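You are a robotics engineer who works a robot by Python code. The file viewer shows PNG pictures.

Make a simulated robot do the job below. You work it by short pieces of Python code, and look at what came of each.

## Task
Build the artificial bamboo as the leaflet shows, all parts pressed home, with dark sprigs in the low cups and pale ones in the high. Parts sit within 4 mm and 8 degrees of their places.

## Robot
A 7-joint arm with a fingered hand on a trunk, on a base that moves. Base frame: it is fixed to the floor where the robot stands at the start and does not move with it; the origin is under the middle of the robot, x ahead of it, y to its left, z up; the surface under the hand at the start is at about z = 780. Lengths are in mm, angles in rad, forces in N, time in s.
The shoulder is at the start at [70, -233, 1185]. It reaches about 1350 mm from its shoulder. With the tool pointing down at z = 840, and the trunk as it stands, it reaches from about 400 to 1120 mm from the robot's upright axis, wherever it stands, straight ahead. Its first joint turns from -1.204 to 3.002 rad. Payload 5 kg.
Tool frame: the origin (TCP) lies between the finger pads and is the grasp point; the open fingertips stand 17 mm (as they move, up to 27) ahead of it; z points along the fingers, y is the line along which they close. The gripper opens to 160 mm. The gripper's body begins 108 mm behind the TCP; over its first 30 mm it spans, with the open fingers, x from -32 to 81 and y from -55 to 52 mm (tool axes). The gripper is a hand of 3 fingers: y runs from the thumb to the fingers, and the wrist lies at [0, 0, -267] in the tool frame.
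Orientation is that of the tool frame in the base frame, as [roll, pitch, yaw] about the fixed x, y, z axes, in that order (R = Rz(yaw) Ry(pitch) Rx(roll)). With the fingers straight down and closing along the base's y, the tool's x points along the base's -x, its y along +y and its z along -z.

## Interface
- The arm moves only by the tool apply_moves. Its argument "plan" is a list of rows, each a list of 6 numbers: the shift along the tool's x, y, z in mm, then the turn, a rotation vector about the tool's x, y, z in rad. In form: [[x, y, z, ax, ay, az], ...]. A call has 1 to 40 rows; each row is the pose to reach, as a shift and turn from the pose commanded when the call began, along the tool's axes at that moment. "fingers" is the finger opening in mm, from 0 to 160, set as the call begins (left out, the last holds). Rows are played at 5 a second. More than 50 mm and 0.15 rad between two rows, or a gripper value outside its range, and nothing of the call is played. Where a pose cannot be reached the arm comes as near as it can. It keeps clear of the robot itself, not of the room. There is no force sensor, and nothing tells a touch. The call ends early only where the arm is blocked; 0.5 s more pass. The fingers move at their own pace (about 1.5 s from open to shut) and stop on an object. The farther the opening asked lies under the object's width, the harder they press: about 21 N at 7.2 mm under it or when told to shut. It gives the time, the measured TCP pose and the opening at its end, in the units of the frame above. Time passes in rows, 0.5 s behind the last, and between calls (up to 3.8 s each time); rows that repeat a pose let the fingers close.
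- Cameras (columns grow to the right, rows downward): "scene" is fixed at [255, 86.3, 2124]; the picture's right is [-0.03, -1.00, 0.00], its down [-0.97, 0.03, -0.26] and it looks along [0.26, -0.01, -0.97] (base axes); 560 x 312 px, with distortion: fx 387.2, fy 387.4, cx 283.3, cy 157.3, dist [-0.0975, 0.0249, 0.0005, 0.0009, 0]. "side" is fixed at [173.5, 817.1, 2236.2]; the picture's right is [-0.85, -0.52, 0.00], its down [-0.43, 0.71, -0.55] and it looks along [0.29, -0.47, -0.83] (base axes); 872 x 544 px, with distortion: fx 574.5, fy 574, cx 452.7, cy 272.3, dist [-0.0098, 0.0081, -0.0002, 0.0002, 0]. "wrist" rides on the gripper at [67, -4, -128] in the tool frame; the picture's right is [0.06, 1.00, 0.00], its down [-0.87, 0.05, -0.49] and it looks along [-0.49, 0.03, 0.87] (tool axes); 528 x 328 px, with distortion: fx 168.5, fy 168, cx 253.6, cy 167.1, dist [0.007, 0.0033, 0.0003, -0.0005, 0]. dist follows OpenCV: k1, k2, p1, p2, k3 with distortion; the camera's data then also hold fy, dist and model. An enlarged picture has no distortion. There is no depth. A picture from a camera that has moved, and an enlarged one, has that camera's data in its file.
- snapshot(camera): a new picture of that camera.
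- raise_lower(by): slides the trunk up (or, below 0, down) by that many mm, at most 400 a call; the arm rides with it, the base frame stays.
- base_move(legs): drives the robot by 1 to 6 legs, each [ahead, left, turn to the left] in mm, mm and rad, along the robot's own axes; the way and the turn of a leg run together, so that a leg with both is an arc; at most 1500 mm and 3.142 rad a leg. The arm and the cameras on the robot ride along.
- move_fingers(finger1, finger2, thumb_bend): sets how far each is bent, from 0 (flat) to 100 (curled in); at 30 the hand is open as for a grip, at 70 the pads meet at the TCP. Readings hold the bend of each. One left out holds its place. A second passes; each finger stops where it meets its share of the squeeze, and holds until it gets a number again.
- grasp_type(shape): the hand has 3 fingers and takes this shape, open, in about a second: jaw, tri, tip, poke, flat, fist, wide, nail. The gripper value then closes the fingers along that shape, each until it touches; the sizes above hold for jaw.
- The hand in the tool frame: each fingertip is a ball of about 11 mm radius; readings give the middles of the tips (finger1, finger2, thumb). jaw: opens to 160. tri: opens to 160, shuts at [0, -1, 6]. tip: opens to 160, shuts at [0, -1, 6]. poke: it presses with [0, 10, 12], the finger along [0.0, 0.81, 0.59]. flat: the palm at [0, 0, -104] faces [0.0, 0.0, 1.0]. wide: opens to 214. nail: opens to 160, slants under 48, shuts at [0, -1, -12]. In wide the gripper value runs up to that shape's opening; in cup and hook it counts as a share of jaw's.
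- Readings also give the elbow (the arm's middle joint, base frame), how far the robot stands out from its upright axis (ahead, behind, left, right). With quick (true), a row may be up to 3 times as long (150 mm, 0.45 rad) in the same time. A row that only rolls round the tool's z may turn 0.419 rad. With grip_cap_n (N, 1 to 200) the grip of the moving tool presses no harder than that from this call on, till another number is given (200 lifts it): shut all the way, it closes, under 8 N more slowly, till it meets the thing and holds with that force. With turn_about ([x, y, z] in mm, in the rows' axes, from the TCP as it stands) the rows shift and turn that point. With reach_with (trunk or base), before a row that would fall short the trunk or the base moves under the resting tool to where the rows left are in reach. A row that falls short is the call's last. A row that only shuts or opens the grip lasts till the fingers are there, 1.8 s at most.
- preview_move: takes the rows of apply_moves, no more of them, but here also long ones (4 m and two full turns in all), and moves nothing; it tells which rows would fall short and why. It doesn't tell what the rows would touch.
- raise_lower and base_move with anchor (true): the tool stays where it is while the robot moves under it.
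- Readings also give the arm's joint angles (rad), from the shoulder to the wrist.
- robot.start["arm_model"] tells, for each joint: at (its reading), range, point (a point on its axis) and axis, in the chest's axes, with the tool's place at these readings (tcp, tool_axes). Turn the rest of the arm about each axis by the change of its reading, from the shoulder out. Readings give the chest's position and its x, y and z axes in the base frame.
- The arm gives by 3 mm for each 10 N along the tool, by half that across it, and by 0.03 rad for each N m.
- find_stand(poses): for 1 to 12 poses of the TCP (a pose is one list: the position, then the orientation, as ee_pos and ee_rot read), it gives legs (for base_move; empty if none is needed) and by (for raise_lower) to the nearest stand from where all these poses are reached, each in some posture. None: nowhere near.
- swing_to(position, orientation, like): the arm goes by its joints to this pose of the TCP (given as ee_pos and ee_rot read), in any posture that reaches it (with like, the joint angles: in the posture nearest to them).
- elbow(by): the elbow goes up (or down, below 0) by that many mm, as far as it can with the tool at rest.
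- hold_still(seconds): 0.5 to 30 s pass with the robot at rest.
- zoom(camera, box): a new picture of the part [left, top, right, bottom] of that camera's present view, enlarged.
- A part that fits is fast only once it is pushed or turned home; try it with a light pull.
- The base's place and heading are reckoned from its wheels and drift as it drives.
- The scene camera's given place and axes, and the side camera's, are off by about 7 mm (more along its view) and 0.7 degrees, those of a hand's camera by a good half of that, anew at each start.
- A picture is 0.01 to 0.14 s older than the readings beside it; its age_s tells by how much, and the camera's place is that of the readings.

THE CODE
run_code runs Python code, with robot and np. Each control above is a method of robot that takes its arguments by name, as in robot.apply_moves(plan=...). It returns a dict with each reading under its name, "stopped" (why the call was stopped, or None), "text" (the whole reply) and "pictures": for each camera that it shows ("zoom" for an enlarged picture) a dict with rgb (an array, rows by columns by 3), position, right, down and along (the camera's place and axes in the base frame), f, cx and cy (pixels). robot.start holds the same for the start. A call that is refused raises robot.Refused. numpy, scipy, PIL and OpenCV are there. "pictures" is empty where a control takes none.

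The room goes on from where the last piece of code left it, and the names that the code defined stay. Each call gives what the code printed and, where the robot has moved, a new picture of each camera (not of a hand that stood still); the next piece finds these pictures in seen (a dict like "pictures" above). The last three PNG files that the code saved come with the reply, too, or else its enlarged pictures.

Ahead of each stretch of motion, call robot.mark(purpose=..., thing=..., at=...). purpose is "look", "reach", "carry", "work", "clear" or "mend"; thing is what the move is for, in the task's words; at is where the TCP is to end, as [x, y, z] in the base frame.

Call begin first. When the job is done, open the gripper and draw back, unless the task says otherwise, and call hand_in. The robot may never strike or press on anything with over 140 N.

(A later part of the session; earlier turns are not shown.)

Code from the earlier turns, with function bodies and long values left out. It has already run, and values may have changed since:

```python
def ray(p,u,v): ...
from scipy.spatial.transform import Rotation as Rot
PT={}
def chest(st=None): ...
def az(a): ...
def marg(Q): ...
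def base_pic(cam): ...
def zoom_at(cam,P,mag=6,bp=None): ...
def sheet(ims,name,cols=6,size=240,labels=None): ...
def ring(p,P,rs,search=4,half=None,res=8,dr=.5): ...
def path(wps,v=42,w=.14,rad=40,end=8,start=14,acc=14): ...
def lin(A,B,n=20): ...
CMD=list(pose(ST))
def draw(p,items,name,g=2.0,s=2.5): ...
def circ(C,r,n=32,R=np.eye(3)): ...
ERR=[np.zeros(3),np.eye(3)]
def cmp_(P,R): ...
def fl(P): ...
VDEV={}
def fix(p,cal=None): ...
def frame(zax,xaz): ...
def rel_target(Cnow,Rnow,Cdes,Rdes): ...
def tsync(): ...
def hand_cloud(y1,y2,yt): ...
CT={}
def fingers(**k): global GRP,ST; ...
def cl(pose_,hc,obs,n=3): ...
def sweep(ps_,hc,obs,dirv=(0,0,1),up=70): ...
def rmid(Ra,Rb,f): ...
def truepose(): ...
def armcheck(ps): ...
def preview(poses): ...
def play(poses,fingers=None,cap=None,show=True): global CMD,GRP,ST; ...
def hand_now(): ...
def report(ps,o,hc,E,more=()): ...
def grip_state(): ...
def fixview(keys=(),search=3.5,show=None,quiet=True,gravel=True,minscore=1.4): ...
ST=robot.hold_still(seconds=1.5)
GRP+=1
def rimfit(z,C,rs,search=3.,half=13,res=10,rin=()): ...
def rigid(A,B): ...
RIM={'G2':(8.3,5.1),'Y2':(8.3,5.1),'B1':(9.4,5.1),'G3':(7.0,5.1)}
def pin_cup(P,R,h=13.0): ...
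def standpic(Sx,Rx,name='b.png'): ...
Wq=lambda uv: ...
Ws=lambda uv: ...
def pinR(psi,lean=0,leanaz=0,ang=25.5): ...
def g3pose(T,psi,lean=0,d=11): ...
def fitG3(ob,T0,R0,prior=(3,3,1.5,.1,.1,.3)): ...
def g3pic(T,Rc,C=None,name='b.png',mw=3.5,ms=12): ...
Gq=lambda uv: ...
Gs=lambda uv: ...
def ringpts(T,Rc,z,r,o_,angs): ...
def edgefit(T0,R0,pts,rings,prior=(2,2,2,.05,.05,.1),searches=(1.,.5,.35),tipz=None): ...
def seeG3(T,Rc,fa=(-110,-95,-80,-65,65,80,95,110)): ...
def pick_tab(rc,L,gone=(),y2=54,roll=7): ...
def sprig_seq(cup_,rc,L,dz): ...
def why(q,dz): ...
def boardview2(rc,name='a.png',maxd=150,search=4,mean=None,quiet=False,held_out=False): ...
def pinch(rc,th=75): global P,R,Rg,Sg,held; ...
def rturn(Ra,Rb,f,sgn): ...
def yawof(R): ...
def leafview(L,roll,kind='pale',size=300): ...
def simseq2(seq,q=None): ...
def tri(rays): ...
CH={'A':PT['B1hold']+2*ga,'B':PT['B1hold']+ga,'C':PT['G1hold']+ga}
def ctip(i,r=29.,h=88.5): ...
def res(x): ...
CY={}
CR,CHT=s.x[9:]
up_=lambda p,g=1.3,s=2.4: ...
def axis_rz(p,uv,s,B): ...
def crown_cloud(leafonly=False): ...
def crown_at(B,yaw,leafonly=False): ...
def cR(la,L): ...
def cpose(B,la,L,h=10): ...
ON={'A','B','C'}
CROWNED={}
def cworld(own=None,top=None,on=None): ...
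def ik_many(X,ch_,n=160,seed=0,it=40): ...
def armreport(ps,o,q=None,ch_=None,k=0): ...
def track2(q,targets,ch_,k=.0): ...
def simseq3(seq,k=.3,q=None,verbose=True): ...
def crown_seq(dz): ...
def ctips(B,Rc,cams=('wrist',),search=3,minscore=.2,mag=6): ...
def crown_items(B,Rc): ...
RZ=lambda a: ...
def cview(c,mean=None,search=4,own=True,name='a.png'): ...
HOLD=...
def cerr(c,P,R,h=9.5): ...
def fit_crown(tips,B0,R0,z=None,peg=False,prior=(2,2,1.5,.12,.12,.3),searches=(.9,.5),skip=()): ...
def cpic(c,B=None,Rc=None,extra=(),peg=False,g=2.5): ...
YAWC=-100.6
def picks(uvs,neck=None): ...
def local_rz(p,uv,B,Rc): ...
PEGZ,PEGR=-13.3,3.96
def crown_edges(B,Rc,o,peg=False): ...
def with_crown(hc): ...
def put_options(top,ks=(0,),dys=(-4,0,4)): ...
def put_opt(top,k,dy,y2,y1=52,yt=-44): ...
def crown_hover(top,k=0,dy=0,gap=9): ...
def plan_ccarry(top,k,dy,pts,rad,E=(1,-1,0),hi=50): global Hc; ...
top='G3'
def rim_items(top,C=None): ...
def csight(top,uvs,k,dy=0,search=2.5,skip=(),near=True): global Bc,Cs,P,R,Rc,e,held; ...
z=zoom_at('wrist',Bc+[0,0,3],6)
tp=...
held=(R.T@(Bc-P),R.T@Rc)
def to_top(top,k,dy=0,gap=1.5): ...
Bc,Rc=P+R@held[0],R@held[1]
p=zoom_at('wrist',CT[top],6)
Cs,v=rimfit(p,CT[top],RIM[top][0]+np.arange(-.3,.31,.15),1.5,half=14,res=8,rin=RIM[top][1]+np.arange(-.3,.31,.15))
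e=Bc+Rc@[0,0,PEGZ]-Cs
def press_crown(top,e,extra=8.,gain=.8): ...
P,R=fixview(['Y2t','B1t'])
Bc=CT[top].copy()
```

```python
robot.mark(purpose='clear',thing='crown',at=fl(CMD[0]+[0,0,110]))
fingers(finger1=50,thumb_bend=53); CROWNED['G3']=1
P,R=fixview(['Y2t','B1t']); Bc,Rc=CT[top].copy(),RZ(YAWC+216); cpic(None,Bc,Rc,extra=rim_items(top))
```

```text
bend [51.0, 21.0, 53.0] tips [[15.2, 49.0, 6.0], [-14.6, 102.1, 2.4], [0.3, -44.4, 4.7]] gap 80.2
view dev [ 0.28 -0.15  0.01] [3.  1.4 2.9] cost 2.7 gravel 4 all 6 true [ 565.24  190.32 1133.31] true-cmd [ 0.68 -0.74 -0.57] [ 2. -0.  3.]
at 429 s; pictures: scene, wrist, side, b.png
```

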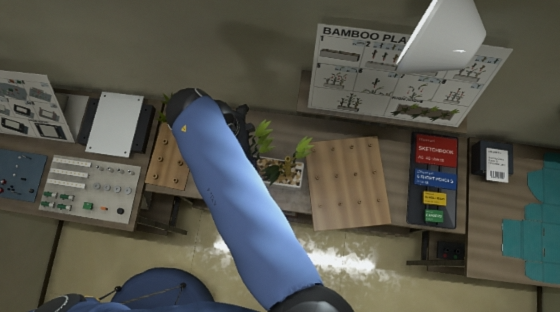

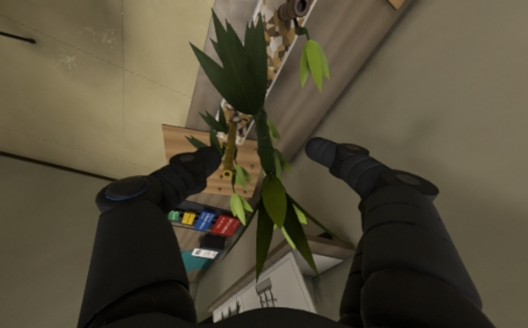

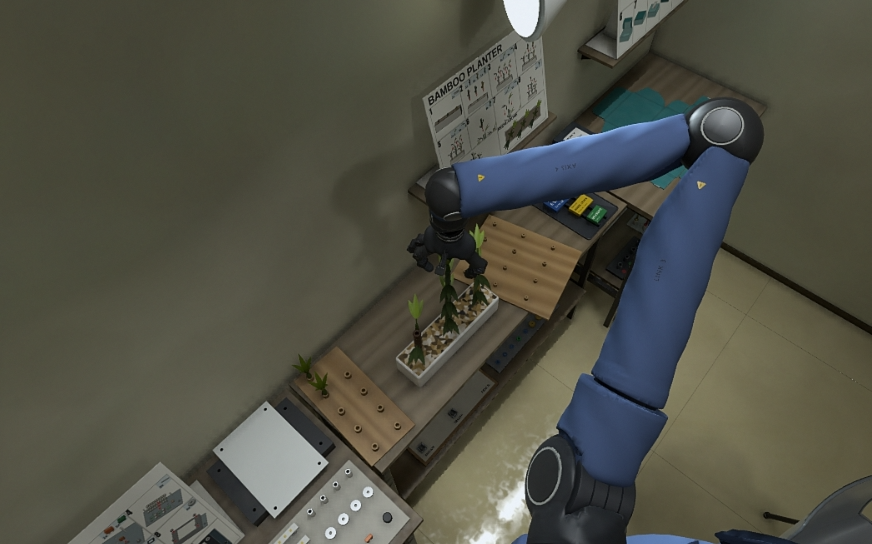

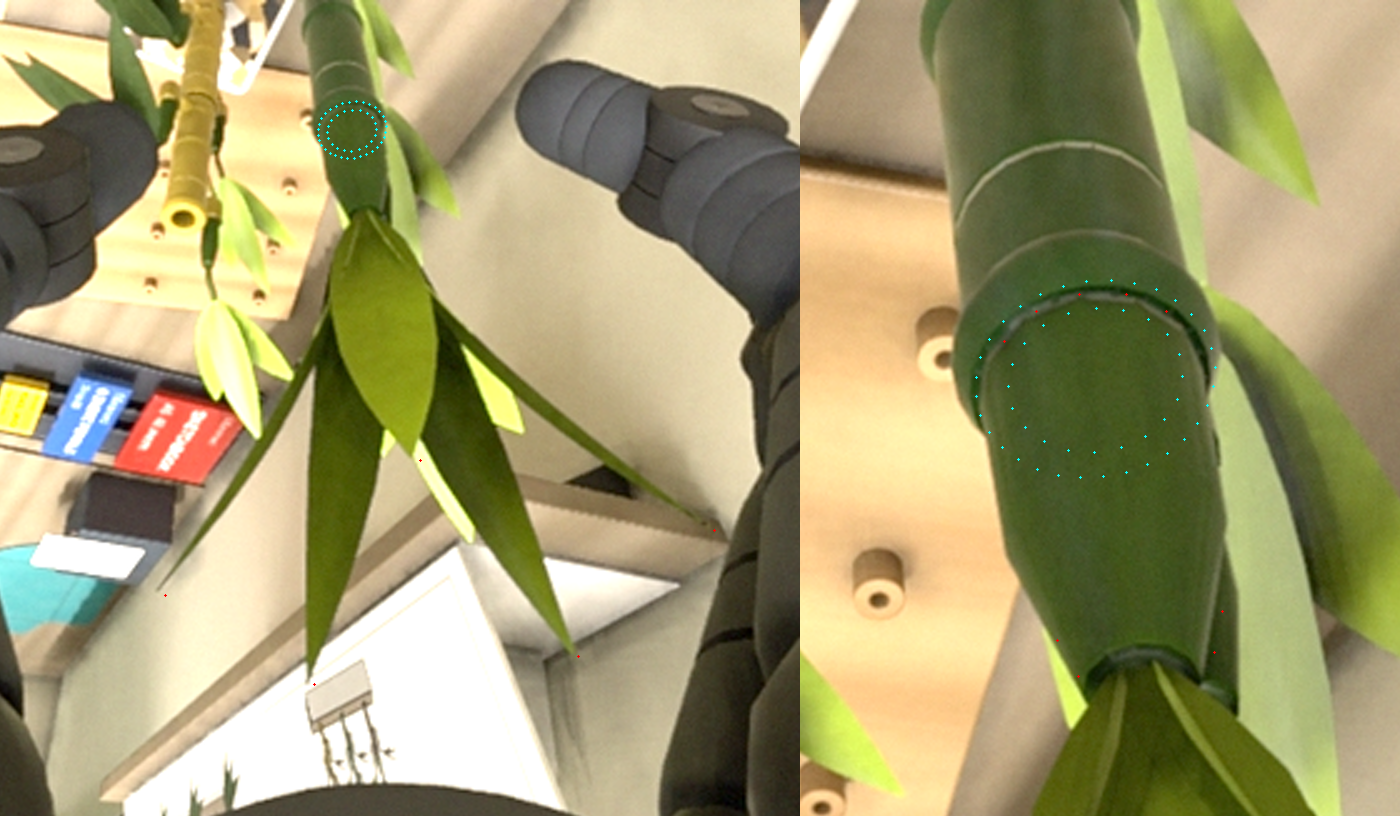

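```python
Bc,Rc=fit_crown(picks({0:(309,681),1:(158,590),2:(412,455),3:(716,528),4:(574,655)}),Bc,Rc,cpic.z,skip=(1,3)); print('seat-top',Bc-CT['G3'],'yaw off',round((yawof(Rc)-YAWC+36)%72-36,1))
bps={c_:base_pic(c_) for c_ in ('side','scene')}; D=[];X=[]
for k in ('b1','g1','y1','h4','C'):
    Q,uv,v=ring(zoom_at('side',HOLD[k],10,bps['side']),HOLD[k],[8.7,4.8],3); print(k,(Q-HOLD[k])[:2],ring.last[1],end='; ')
for c_ in 'AB':
    ob,ims,lb=ctips(CH[c_],RZ(CY[c_]),('side',),2.5,.15); print(c_,[(i,(lambda o,d:(o+d*((X-o)@d)-X).round(1))(*ray(fix(p),*uv))) for i,cm,p,uv,X in ob])
for la in (-134,-128,-122,-116):
    for L in (12,16):
        g=cpose(CH['B'],la,L,10.3); o={k:v for k,v in cworld('B').items() if k[:3] in('box','cro')}
        print(la,L,[(w,[x for x in sweep(g,hand_cloud(w,w,-w-1),o,up=105) if x[0]!='board'][:2]) for w in (48,52)],'shut',[x for x in cl(g,hand_cloud(17,52,-8),o,4) if x[0]!='board'][:2])
```

```text
tips [0.17, 0.11, 0.05, 0.64, 0.02] edges [-0.04  0.    0.02  0.    0.    0.07 -0.02 -0.09 -0.03] seat [ 569.28  197.59 1125.93] tilt [-0.27  0.15] yaw 115.4 peg sd [0.13 0.15 0.15]
seat-top [-0.29 -0.03 -0.17] yaw off -0.0
b1 [-1.3  -0.05] 2.17; g1 [-1.65 -0.05] 2.01; y1 [-1.1  -0.05] 2.21; h4 [-1.45  0.1 ] 2.06; C [-1.4  -0.05] 2.03; A [(0, array([-1.7, -1.1, -0.6])), (1, array([-1.3, -1. , -0.4])), (2, array([-1.5, -1.1, -0.5]))]
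B [(0, array([-1.1, -0.4, -0.4])), (1, array([-1. , -0.9, -0.3])), (2, array([-1.3, -0.6, -0.4]))]
-134 12 [(48, [('crownB', 4.1, 'f1t'), ('box', 14.3, 'f2')]), (52, [('crownB', 8.0, 'f1t'), ('box', 12.9, 'f2')])] shut [('crownB', 6.7, 'f1'), ('box', 12.9, 'f2')]
-134 16 [(48, [('crownB', 4.0, 'f2'), ('box', 17.6, 'f2t')]), (52, [('crownB', 4.9, 'f2'), ('box', 14.7, 'f2t')])] shut [('crownB', 4.9, 'f2'), ('box', 14.7, 'f2t')]
-128 12 [(48, [('crownB', 4.9, 'f1t'), ('box', 15.0, 'f2')]), (52, [('crownB', 7.0, 'f2'), ('box', 13.4, 'f2t')])] shut [('crownB', 7.0, 'th'), ('box', 13.4, 'f2t')]
-128 16 [(48, [('crownB', 3.1, 'f2'), ('crownA', 17.6, 'tht')]), (52, [('crownB', 4.0, 'f2'), ('box', 15.0, 'f2t')])] shut [('crownB', 4.0, 'f2'), ('box', 15.0, 'f2t')]
-122 12 [(48, [('crownB', 5.1, 'f2'), ('crownA', 11.5, 'th')]), (52, [('crownB', 6.0, 'f2'), ('crownA', 12.2, 'th')])] shut [('crownB', 6.0, 'f2'), ('box', 14.4, 'f2t')]
-122 16 [(48, [('crownB', 2.9, 'f2'), ('crownA', 12.3, 'th')]), (52, [('crownB', 3.8, 'f2'), ('crownA', 12.6, 'tht')])] shut [('crownB', 3.8, 'f2'), ('box', 16.0, 'f2t')]
-116 12 [(48, [('crownA', 4.4, 'th'), ('crownB', 4.8, 'f2')]), (52, [('crownA', 4.8, 'th'), ('crownB', 5.8, 'f2')])] shut [('crownB', 5.8, 'f2'), ('box', 16.0, 'f2t')]
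-116 16 [(48, [('crownB', 3.5, 'f2'), ('crownA', 5.2, 'th')]), (52, [('crownB', 4.4, 'f2'), ('crownA', 5.5, 'th')])] shut [('crownB', 4.4, 'f2'), ('box', 17.3, 'f2t')]
at 429 s; pictures: 5846_zoom.png, 5847_zoom.png, 5848_zoom.png
```

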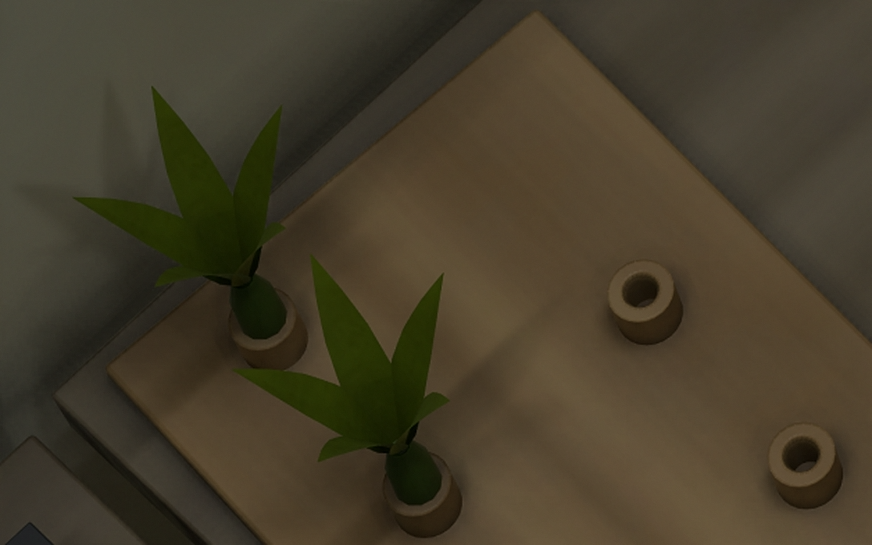

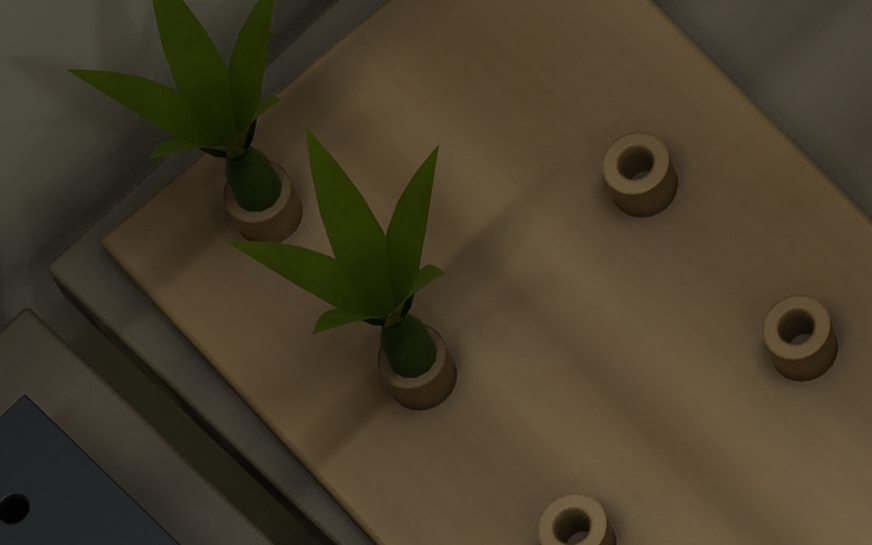

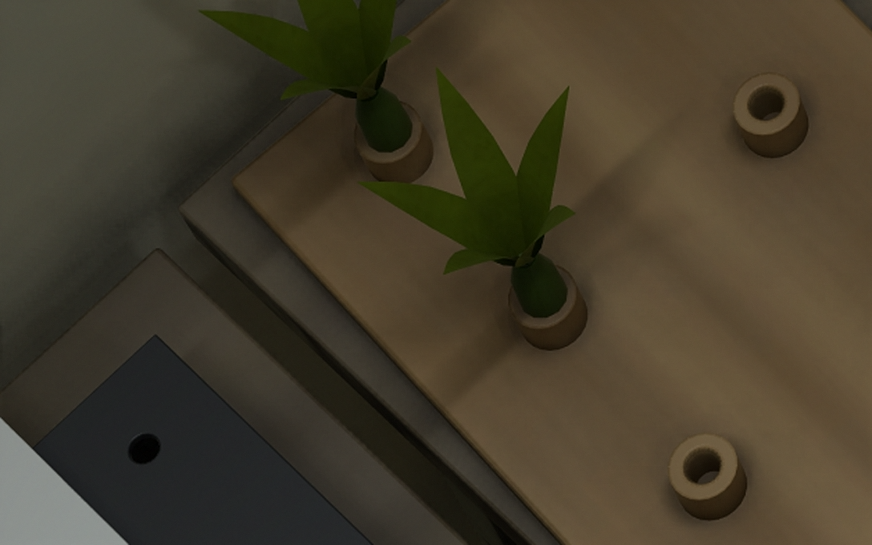

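```python
def reboard(keys,cam='side',bias=(-.15,0,0)):
    bp=base_pic(cam); A=[];B=[]
    for k in keys:
        Q,uv,v=ring(zoom_at(cam,HOLD[k],10,bp),HOLD[k],[8.7,4.8],3.5); print(k,(Q-HOLD[k])[:2],ring.last[1],end='; ')
        if ring.last[1]>1.7: A.append(HOLD[k]); B.append(Q-bias)
    th,Rz,t=rigid(A,B); print('turn',np.degrees(th).round(2))
    for k in HOLD: HOLD[k]=Rz@HOLD[k]+t
    for k in CH: CH[k]=HOLD[k].copy(); CY[k]+=np.degrees(th)
    PT['B1hold'],PT['G1hold'],PT['Y1hold']=HOLD['b1'],HOLD['g1'],HOLD['y1']
reboard(('b1','g1','y1','h4','h5','h6','C'))
c='B'; LA,LL=-124,12; G=cpose(CH[c],LA,LL,10.3); tsync(); C0=CMD[0].copy()
Hh=(G[0]+[0,0,118]-np.array([1.8,-.8,-1.5]),G[1]); o=cworld('B','G3')
W=[(C0+[0,0,60],CMD[1]),(C0+[0,3,125],CMD[1]),(np.array([640,310,1235.]),rmid(CMD[1],G[1],.35)),(Hh[0]+[-5,-10,85],G[1]),Hh]
ps=path(W,rad=[10,22,70,50],v=46,start=10,end=8,acc=12)
dn=[(G[0]+[0,0,z_],G[1]) for z_ in (90,60,30,0)]
report(ps,o,hand_cloud(52,52,-53),ERR[0],more=dn); report(ps[:5],o,hand_now(),ERR[0]); tr=armreport(ps+dn,o)
print([round(float(marg(x[0])),2) for x in track2(ST['joint angles'],ps+dn,chest(ST),.3)]); print(np.array([p for p,r in ps]).round()[:10])
```

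```text
b1 [-1.3  -0.05] 2.17; g1 [-1.65 -0.05] 2.01; y1 [-1.1  -0.05] 2.2; h4 [-1.45  0.1 ] 2.07; h5 [-1.05  0.1 ] 2.23; h6 [-1.3  0.2] 2.17; C [-1.4  -0.05] 2.02; turn -0.12
22 rows [('topG3', (6.7, 'f1', 0)), ('G3h', (14.0, 'f2t', 1)), ('G3', (30.8, 'f1t', 0)), ('crownA', (32.3, 'tht', 21)), ('crownB', (35.7, 'f1t', 21)), ('shelf', (52.1, 'th', 21))]
('arm clearance', 67, 25, 'q end', array([-0.97,  2.18,  0.23,  1.92, -0.5 ,  0.03,  0.7 ]), 'marg', 0.18)
every row is in reach
5 rows [('topG3', (6.2, 'f1', 0)), ('G3', (27.8, 'f1t', 0)), ('G3h', (32.4, 'f1t', 0)), ('G3l', (106.2, 'tht', 3))]
('arm clearance', 184, 0, 'q end', array([ 0.46,  2.32, -0.47,  2.16, -1.27,  0.43,  1.95]), 'marg', 0.19)
every row is in reach
arm to things [('topG3', (107, 25)), ('crownB', (139, 25)), ('crownA', (148, 25))]
[0.28, 0.28, 0.25, 0.2, 0.2, 0.22, 0.24, 0.27, 0.3, 0.32, 0.32, 0.33, 0.35, 0.37, 0.39, 0.42, 0.42, 0.41, 0.41, 0.41, 0.41, 0.41, 0.39, 0.32, 0.25, 0.18]
[[ 565.  191. 1145.]
 [ 565.  191. 1167.]
 [ 565.  191. 1200.]
 [ 565.  194. 1244.]
 [ 578.  214. 1255.]
 [ 594.  239. 1250.]
 [ 610.  264. 1244.]
 [ 626.  288. 1235.]
 [ 641.  312. 1223.]
 [ 657.  337. 1204.]]
at 429 s; pictures: scene, wrist, side, 5854_zoom.png, 5855_zoom.png, 5856_zoom.png
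```

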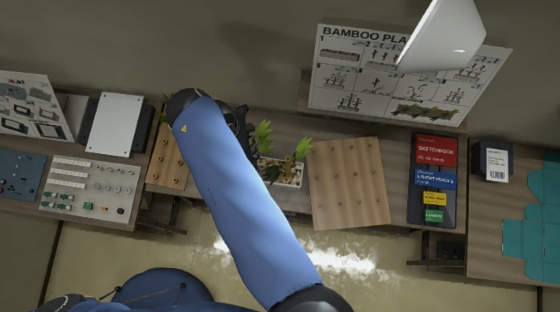

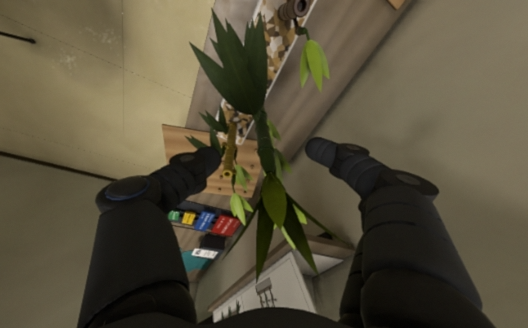

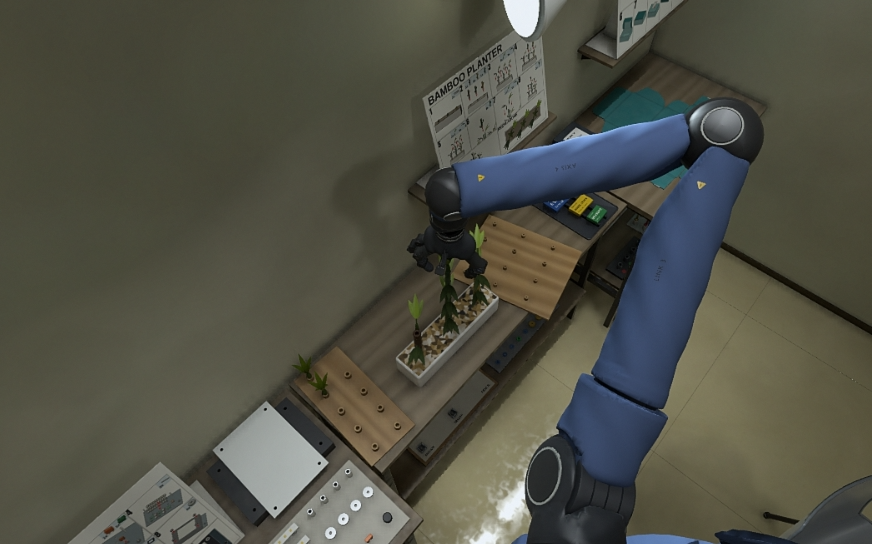

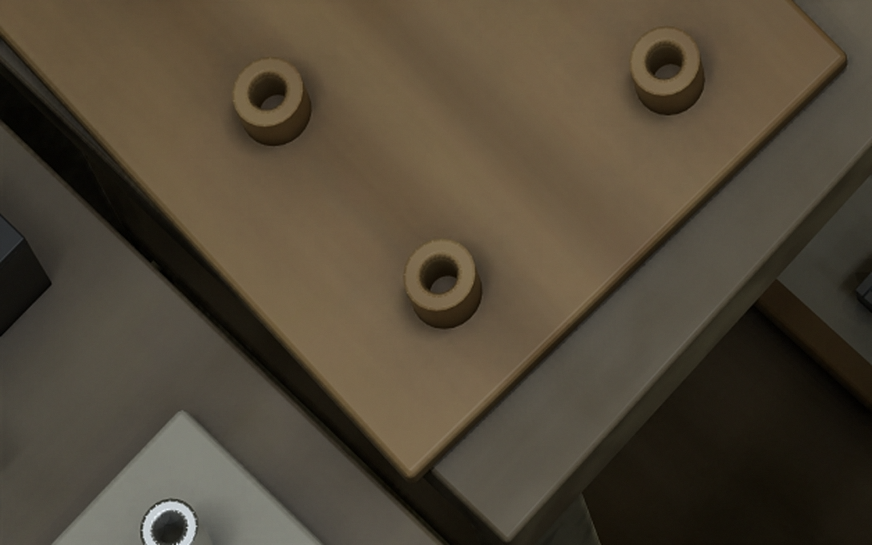

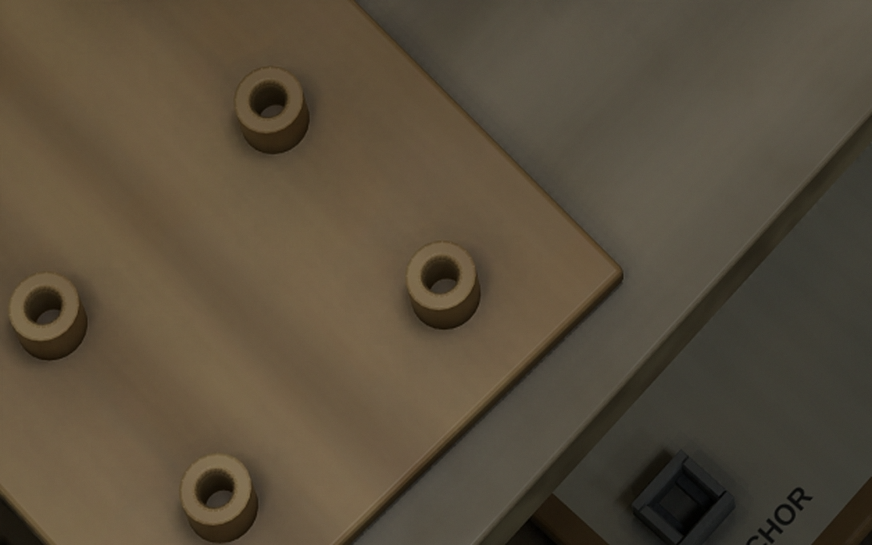

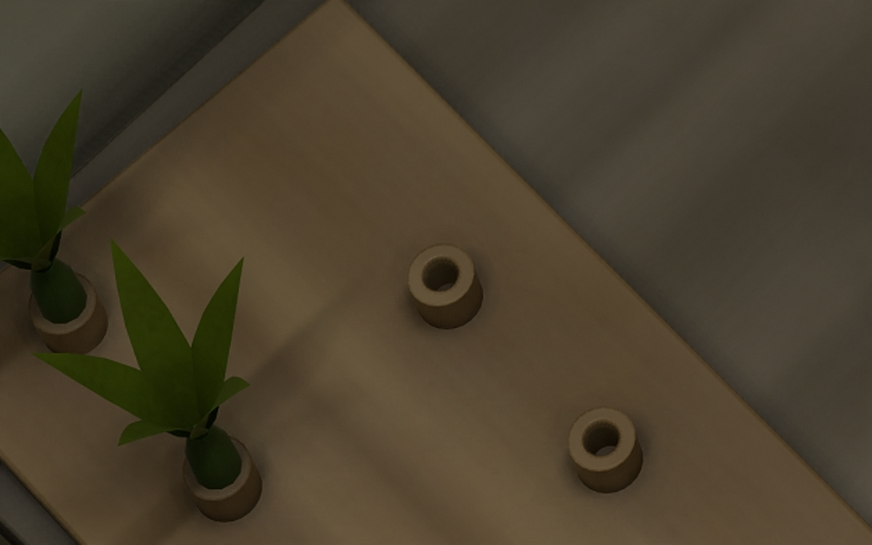

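```python
W=[(C0+[1,0,60],CMD[1]),(C0+[2,2,130],CMD[1]),(np.array([640,310,1238.]),rmid(CMD[1],G[1],.35)),(Hh[0]+[-5,-10,85],G[1]),Hh]
ps=path(W,rad=[10,20,70,50],v=46,start=10,end=8,acc=12); report(ps,o,hand_cloud(52,52,-53),ERR[0])
assert preview(ps).startswith('every row')
robot.mark(purpose='reach',thing='crown',at=fl(G[0]))
play(ps,fingers=82); print(ST['bend'],ST['fingertips'])
P,R=cview('B',np.array([-1.5,.3,-.3,.005,-.003,.001]))
q=zoom_at('wrist',CH['B']+[0,0,30],2.2); draw(q,sum([crown_items(CH[k],RZ(CY[k])) for k in ON],[])+[(circ(X,8.8),(0,255,255)) for X in HOLD.values()],'b.png',2,2.5);
```

```text
22 rows [('topG3', (6.8, 'f1', 0)), ('G3h', (14.2, 'f2t', 1)), ('G3', (30.8, 'f1t', 0)), ('crownA', (32.3, 'tht', 21)), ('crownB', (35.7, 'f1t', 21)), ('shelf', (52.1, 'th', 21))]
('arm clearance', 69, 21, 'q end', array([-0.69,  2.16,  0.18,  2.  , -0.65,  0.14,  0.73]), 'marg', 0.19)
every row is in reach
t 434.4 rows 22 tcp [766.1 514.8 935.3] err [ 0.32  0.84 -1.22] rot err(mrad) [-1. -1.  4.] gap 81.3 q [-0.68  2.17  0.17  2.02 -0.65  0.13  0.73] elb [ 498.  208. 1560.]
[50.0, 49.0, 50.0] [[15.1, 51.3, 5.5], [-14.2, 52.6, 5.1], [0.2, -53.6, 4.8]]
view dev [-0.83  0.66  2.34] [ 5.  -4.4 -1.2] cost 7.8 [('b1', 0.0), ('A', 0.3), ('B', 0.2), ('C', 0.2), ('A0', 0.4), ('A4', 0.5), ('B0', 0.7), ('B1', 0.1), ('B2', 0.6), ('B3', 0.3), ('B4', 0.8)] true-cmd [ 2.96  2.23 -2.18] [-9.  4.  2.]
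at 434 s; pictures: scene, wrist, side, a.png, b.png
```

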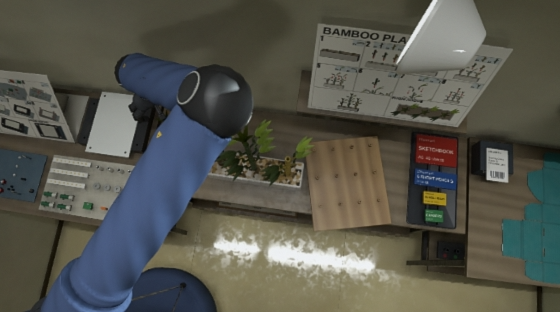

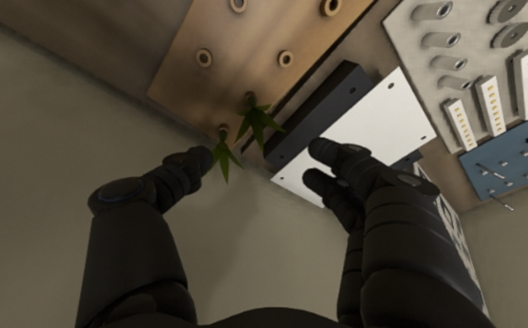

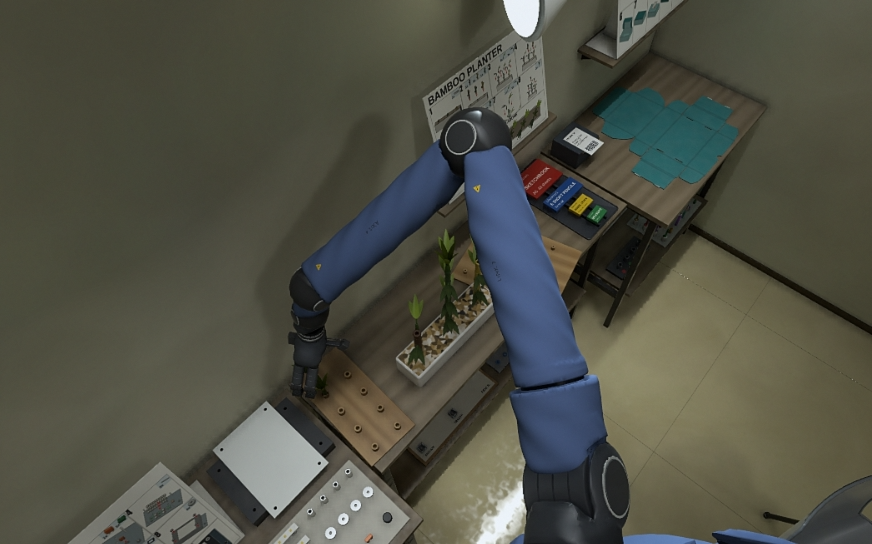

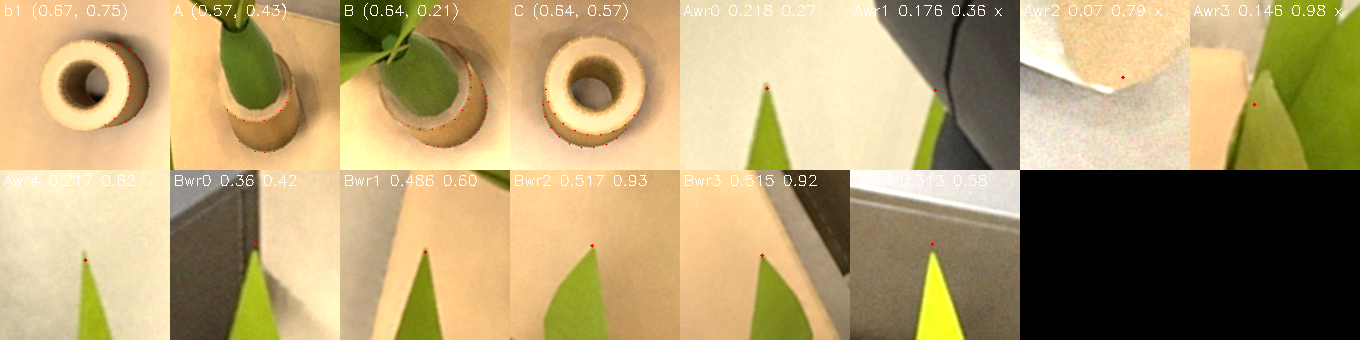

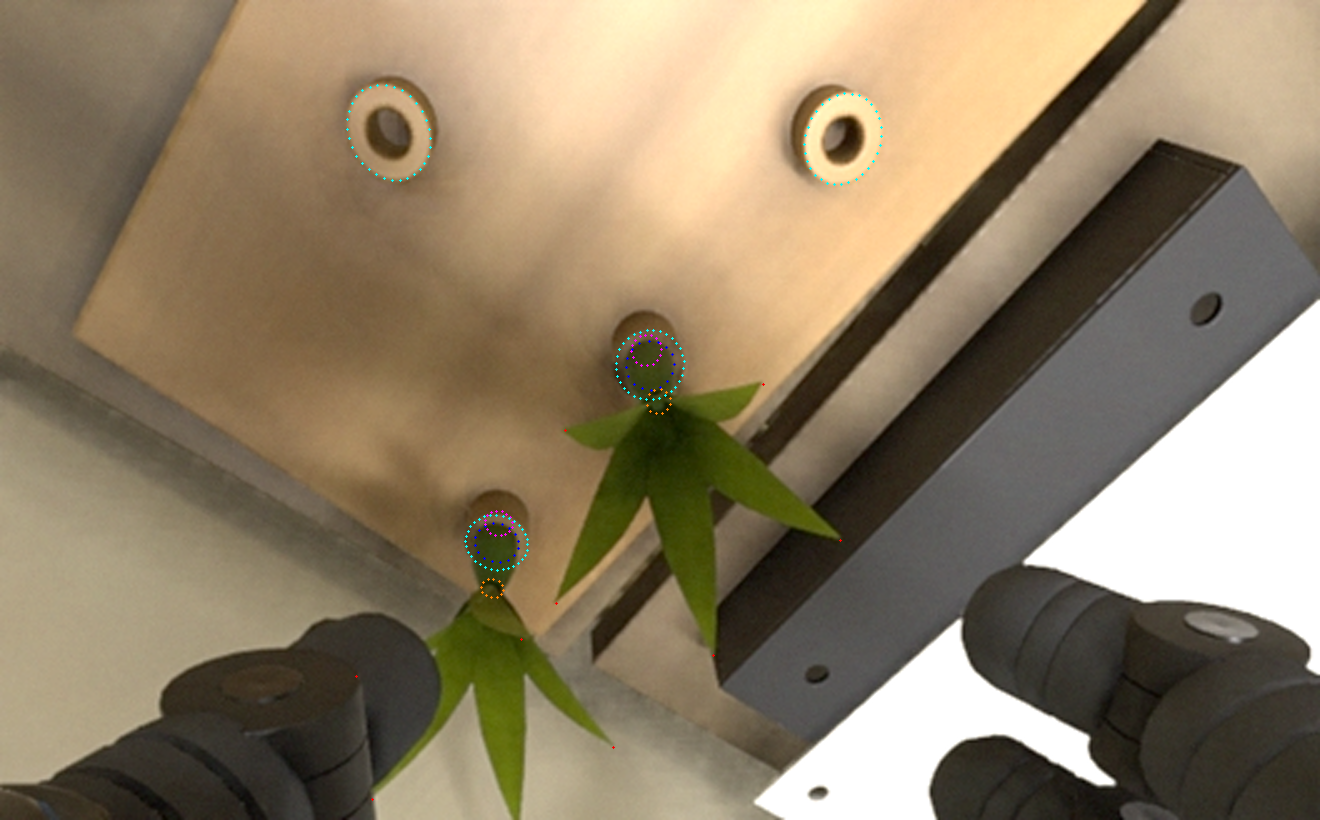

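```python
tsync(); vd=VDEV[GRP].copy(); drift=np.array([.5,-1.2,-.8])
ps=path([cmp_(G[0]+[0,0,88],G[1]),cmp_(G[0]-drift,G[1])],v=30,rad=15,end=5,start=12)
o=cworld('B'); report(ps,o,hand_now(),ERR[0]); armreport(ps,o)
assert preview(ps).startswith('every row')
play(ps)
P,R=cview('B',vd,search=3,own=False); dC=cerr('B',P,R,10.3); cpic('B',extra=[(circ(CH['B'],8.8),(0,255,255))])
```

```text
7 rows [('crownB', (7.4, 'f2', 6)), ('board', (8.9, 'tht', 6)), ('box', (14.2, 'f2t', 6)), ('crownA', (14.5, 'tht', 1)), ('shelf', (50.3, 'th', 0))]
('arm clearance', 69, 0, 'q end', array([-0.95,  2.16,  0.22,  1.94, -0.49,  0.03,  0.69]), 'marg', 0.21)
every row is in reach
arm to things [('topG3', (104, 6)), ('crownB', (142, 6)), ('G3l', (150, 6))]
t 436.1 rows 7 tcp [765.1 512.2 820.6] err [0.98 0.08 0.61] rot err(mrad) [-3. -0. -3.] gap 81.3 q [-0.94  2.16  0.22  1.95 -0.5   0.01  0.7 ] elb [ 545.  224. 1495.]
view dev [-0.41  2.14  2.75] [ 5.2 -6.2 -1.1] cost 8.6 [('b1', 0.2), ('A', 0.5), ('C', 0.0), ('A0', 0.1), ('A4', 1.7)] true-cmd [ 1.9   1.27 -0.68] [-11.   4.  -4.]
stem from pinch point: toward lean, toward thumb, up [-0.63  1.44 -2.29]
at 436 s; pictures: scene, wrist, side, a.png, b.png
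```

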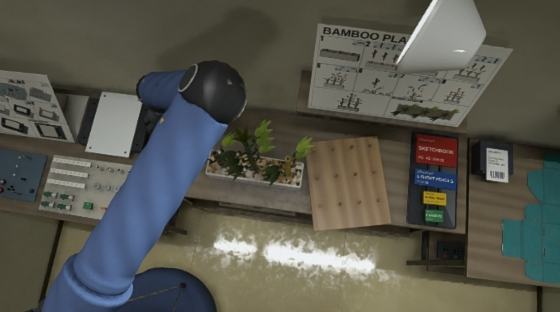

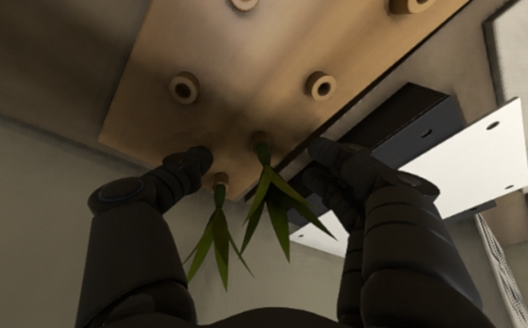

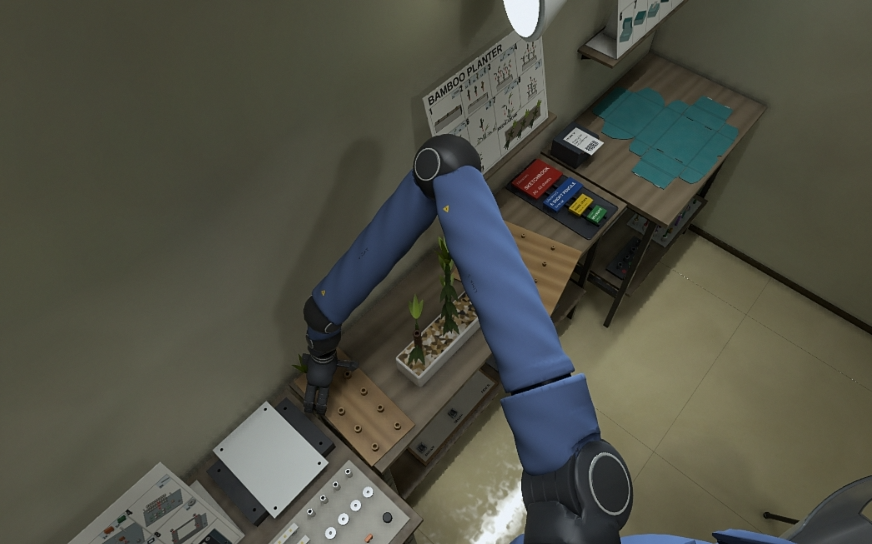

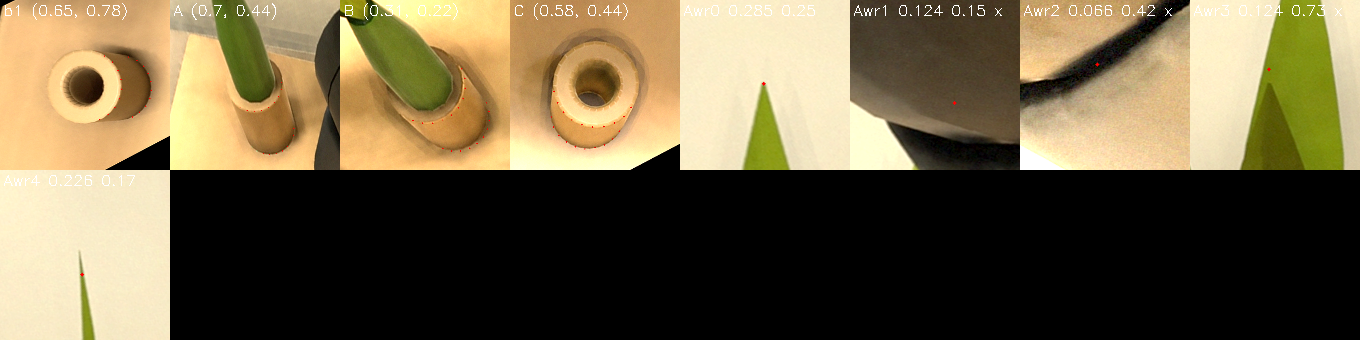

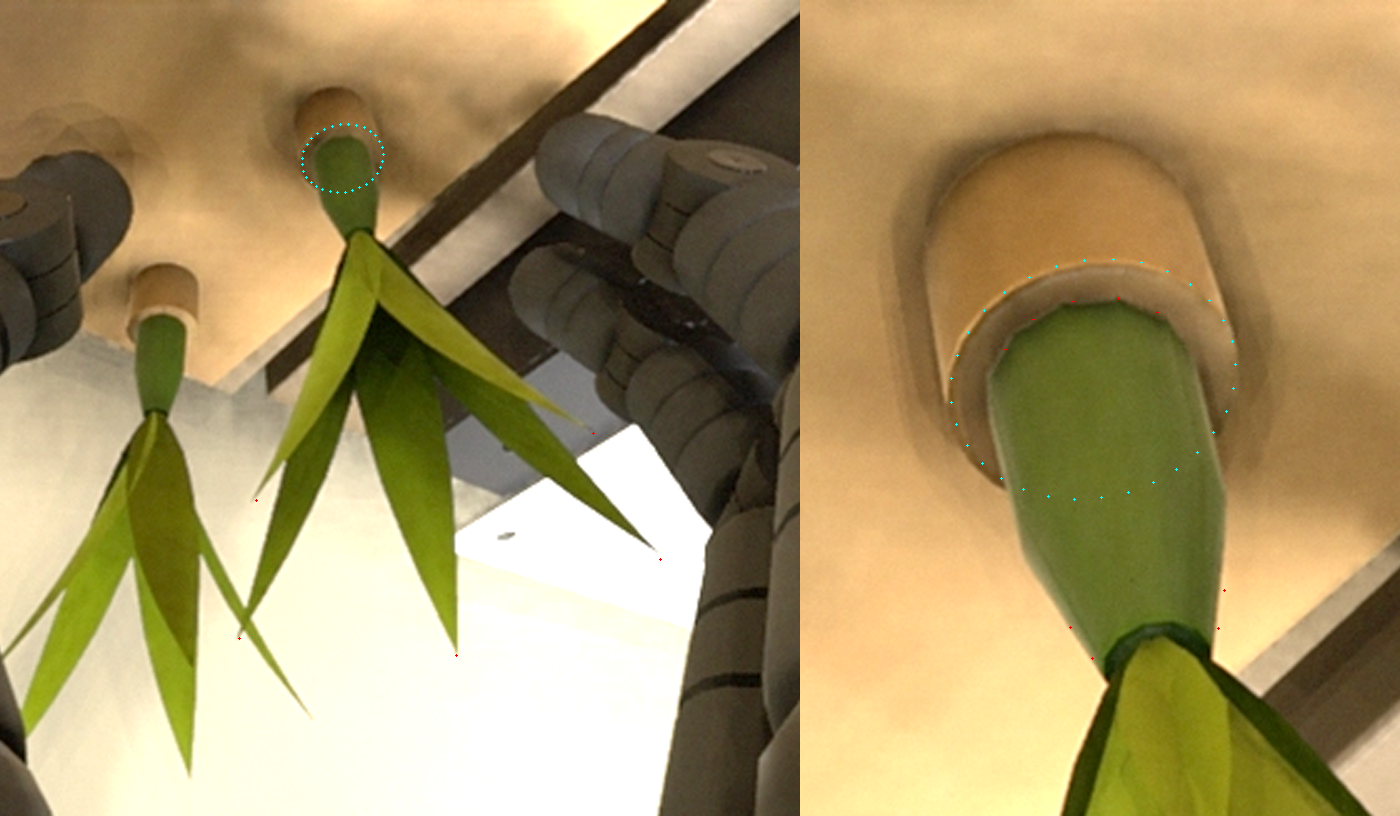

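```python
vd=VDEV[GRP].copy(); play([(CMD[0]+(dC-.4*az(LA))*.8,CMD[1])])
P,R=cview('B',vd,search=2,own=False); dC=cerr('B',P,R,10.3); cpic('B',extra=[(circ(CH['B'],8.8),(0,255,255))])
```

```text
t 436.5 rows 1 tcp [765.  512.5 817.3] err [-0.53  0.34 -0.86] rot err(mrad) [-2.  0. -3.] gap 81.3 q [-0.94  2.16  0.22  1.95 -0.5   0.01  0.7 ] elb [ 548.  225. 1497.]
view dev [-0.08  1.38  0.78] [ 5.1 -6.6 -3.1] cost 7.7 [('b1', 0.2), ('A', 0.5), ('C', 0.1), ('A0', 0.1), ('A4', 1.5)] true-cmd [ 1.57  0.73 -2.  ] [-12.   3.  -5.]
stem from pinch point: toward lean, toward thumb, up [-0.44  0.26  0.87]
at 437 s; pictures: scene, wrist, side, a.png, b.png
```

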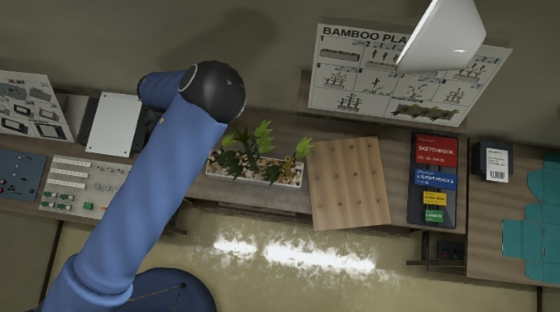

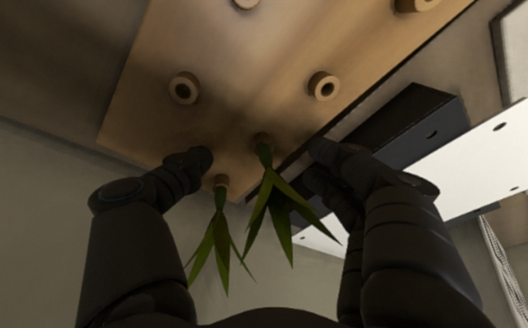

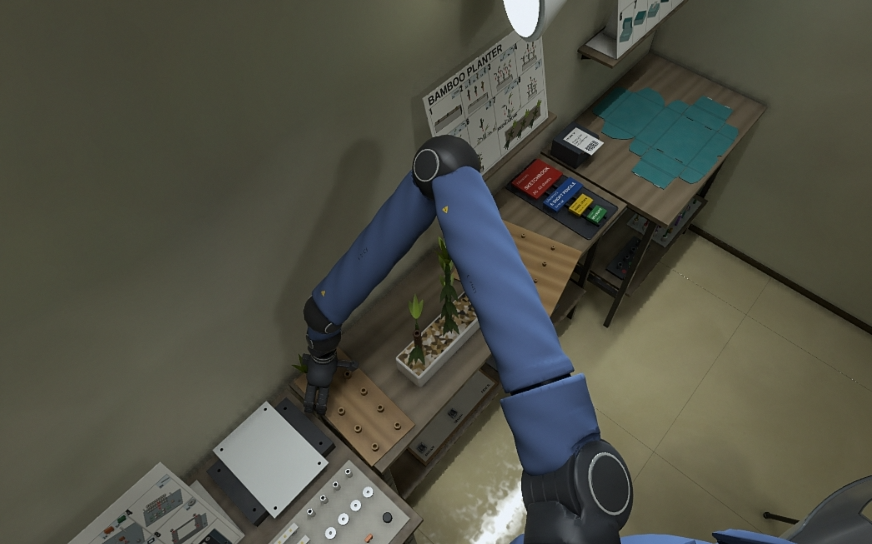

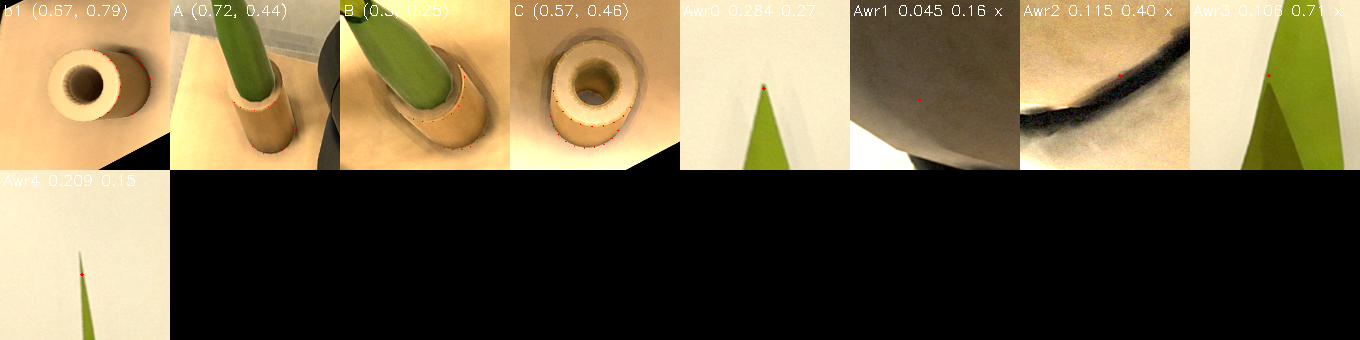

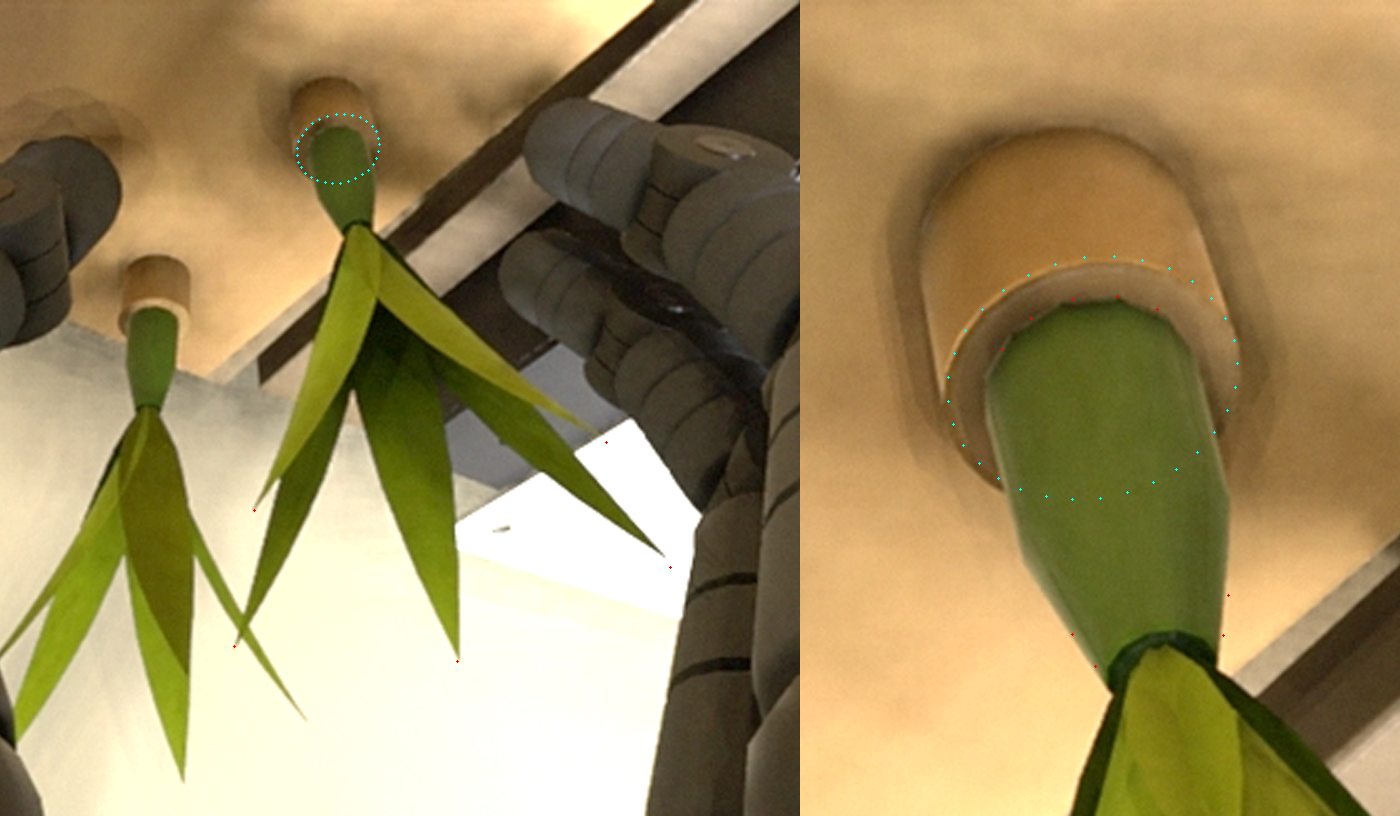

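```python
vd=VDEV[GRP].copy(); fingers(finger1=76,finger2=46,thumb_bend=72)
P,R=cview('B',vd,search=2.5,own=False); cpic('B',extra=[(circ(CH['B'],8.8),(0,255,255))])
print([ (frame([0,0,1],LA).T@(P+R@np.array(t)-CH['B'])).round(1) for t in ST['fingertips']])
```

```text
bend [69.0, 46.0, 69.0] tips [[15.1, 16.8, 1.9], [-15.0, 58.5, 5.8], [0.1, -11.7, 3.6]] gap 16.0
view dev [-0.78  1.17  0.88] [ 5.3 -6.8 -4.1] cost 7.4 [('b1', 0.1), ('C', 0.0), ('A0', 0.8), ('A4', 1.6)] true-cmd [ 1.49  0.99 -1.33] [-12.   2.  -5.]
[array([  0.5, -15. ,  11.7]), array([-46.7, -35. ,  17.6]), array([ 2.2, 17.1,  9.8])]
at 438 s; pictures: scene, wrist, side, a.png, b.png
```

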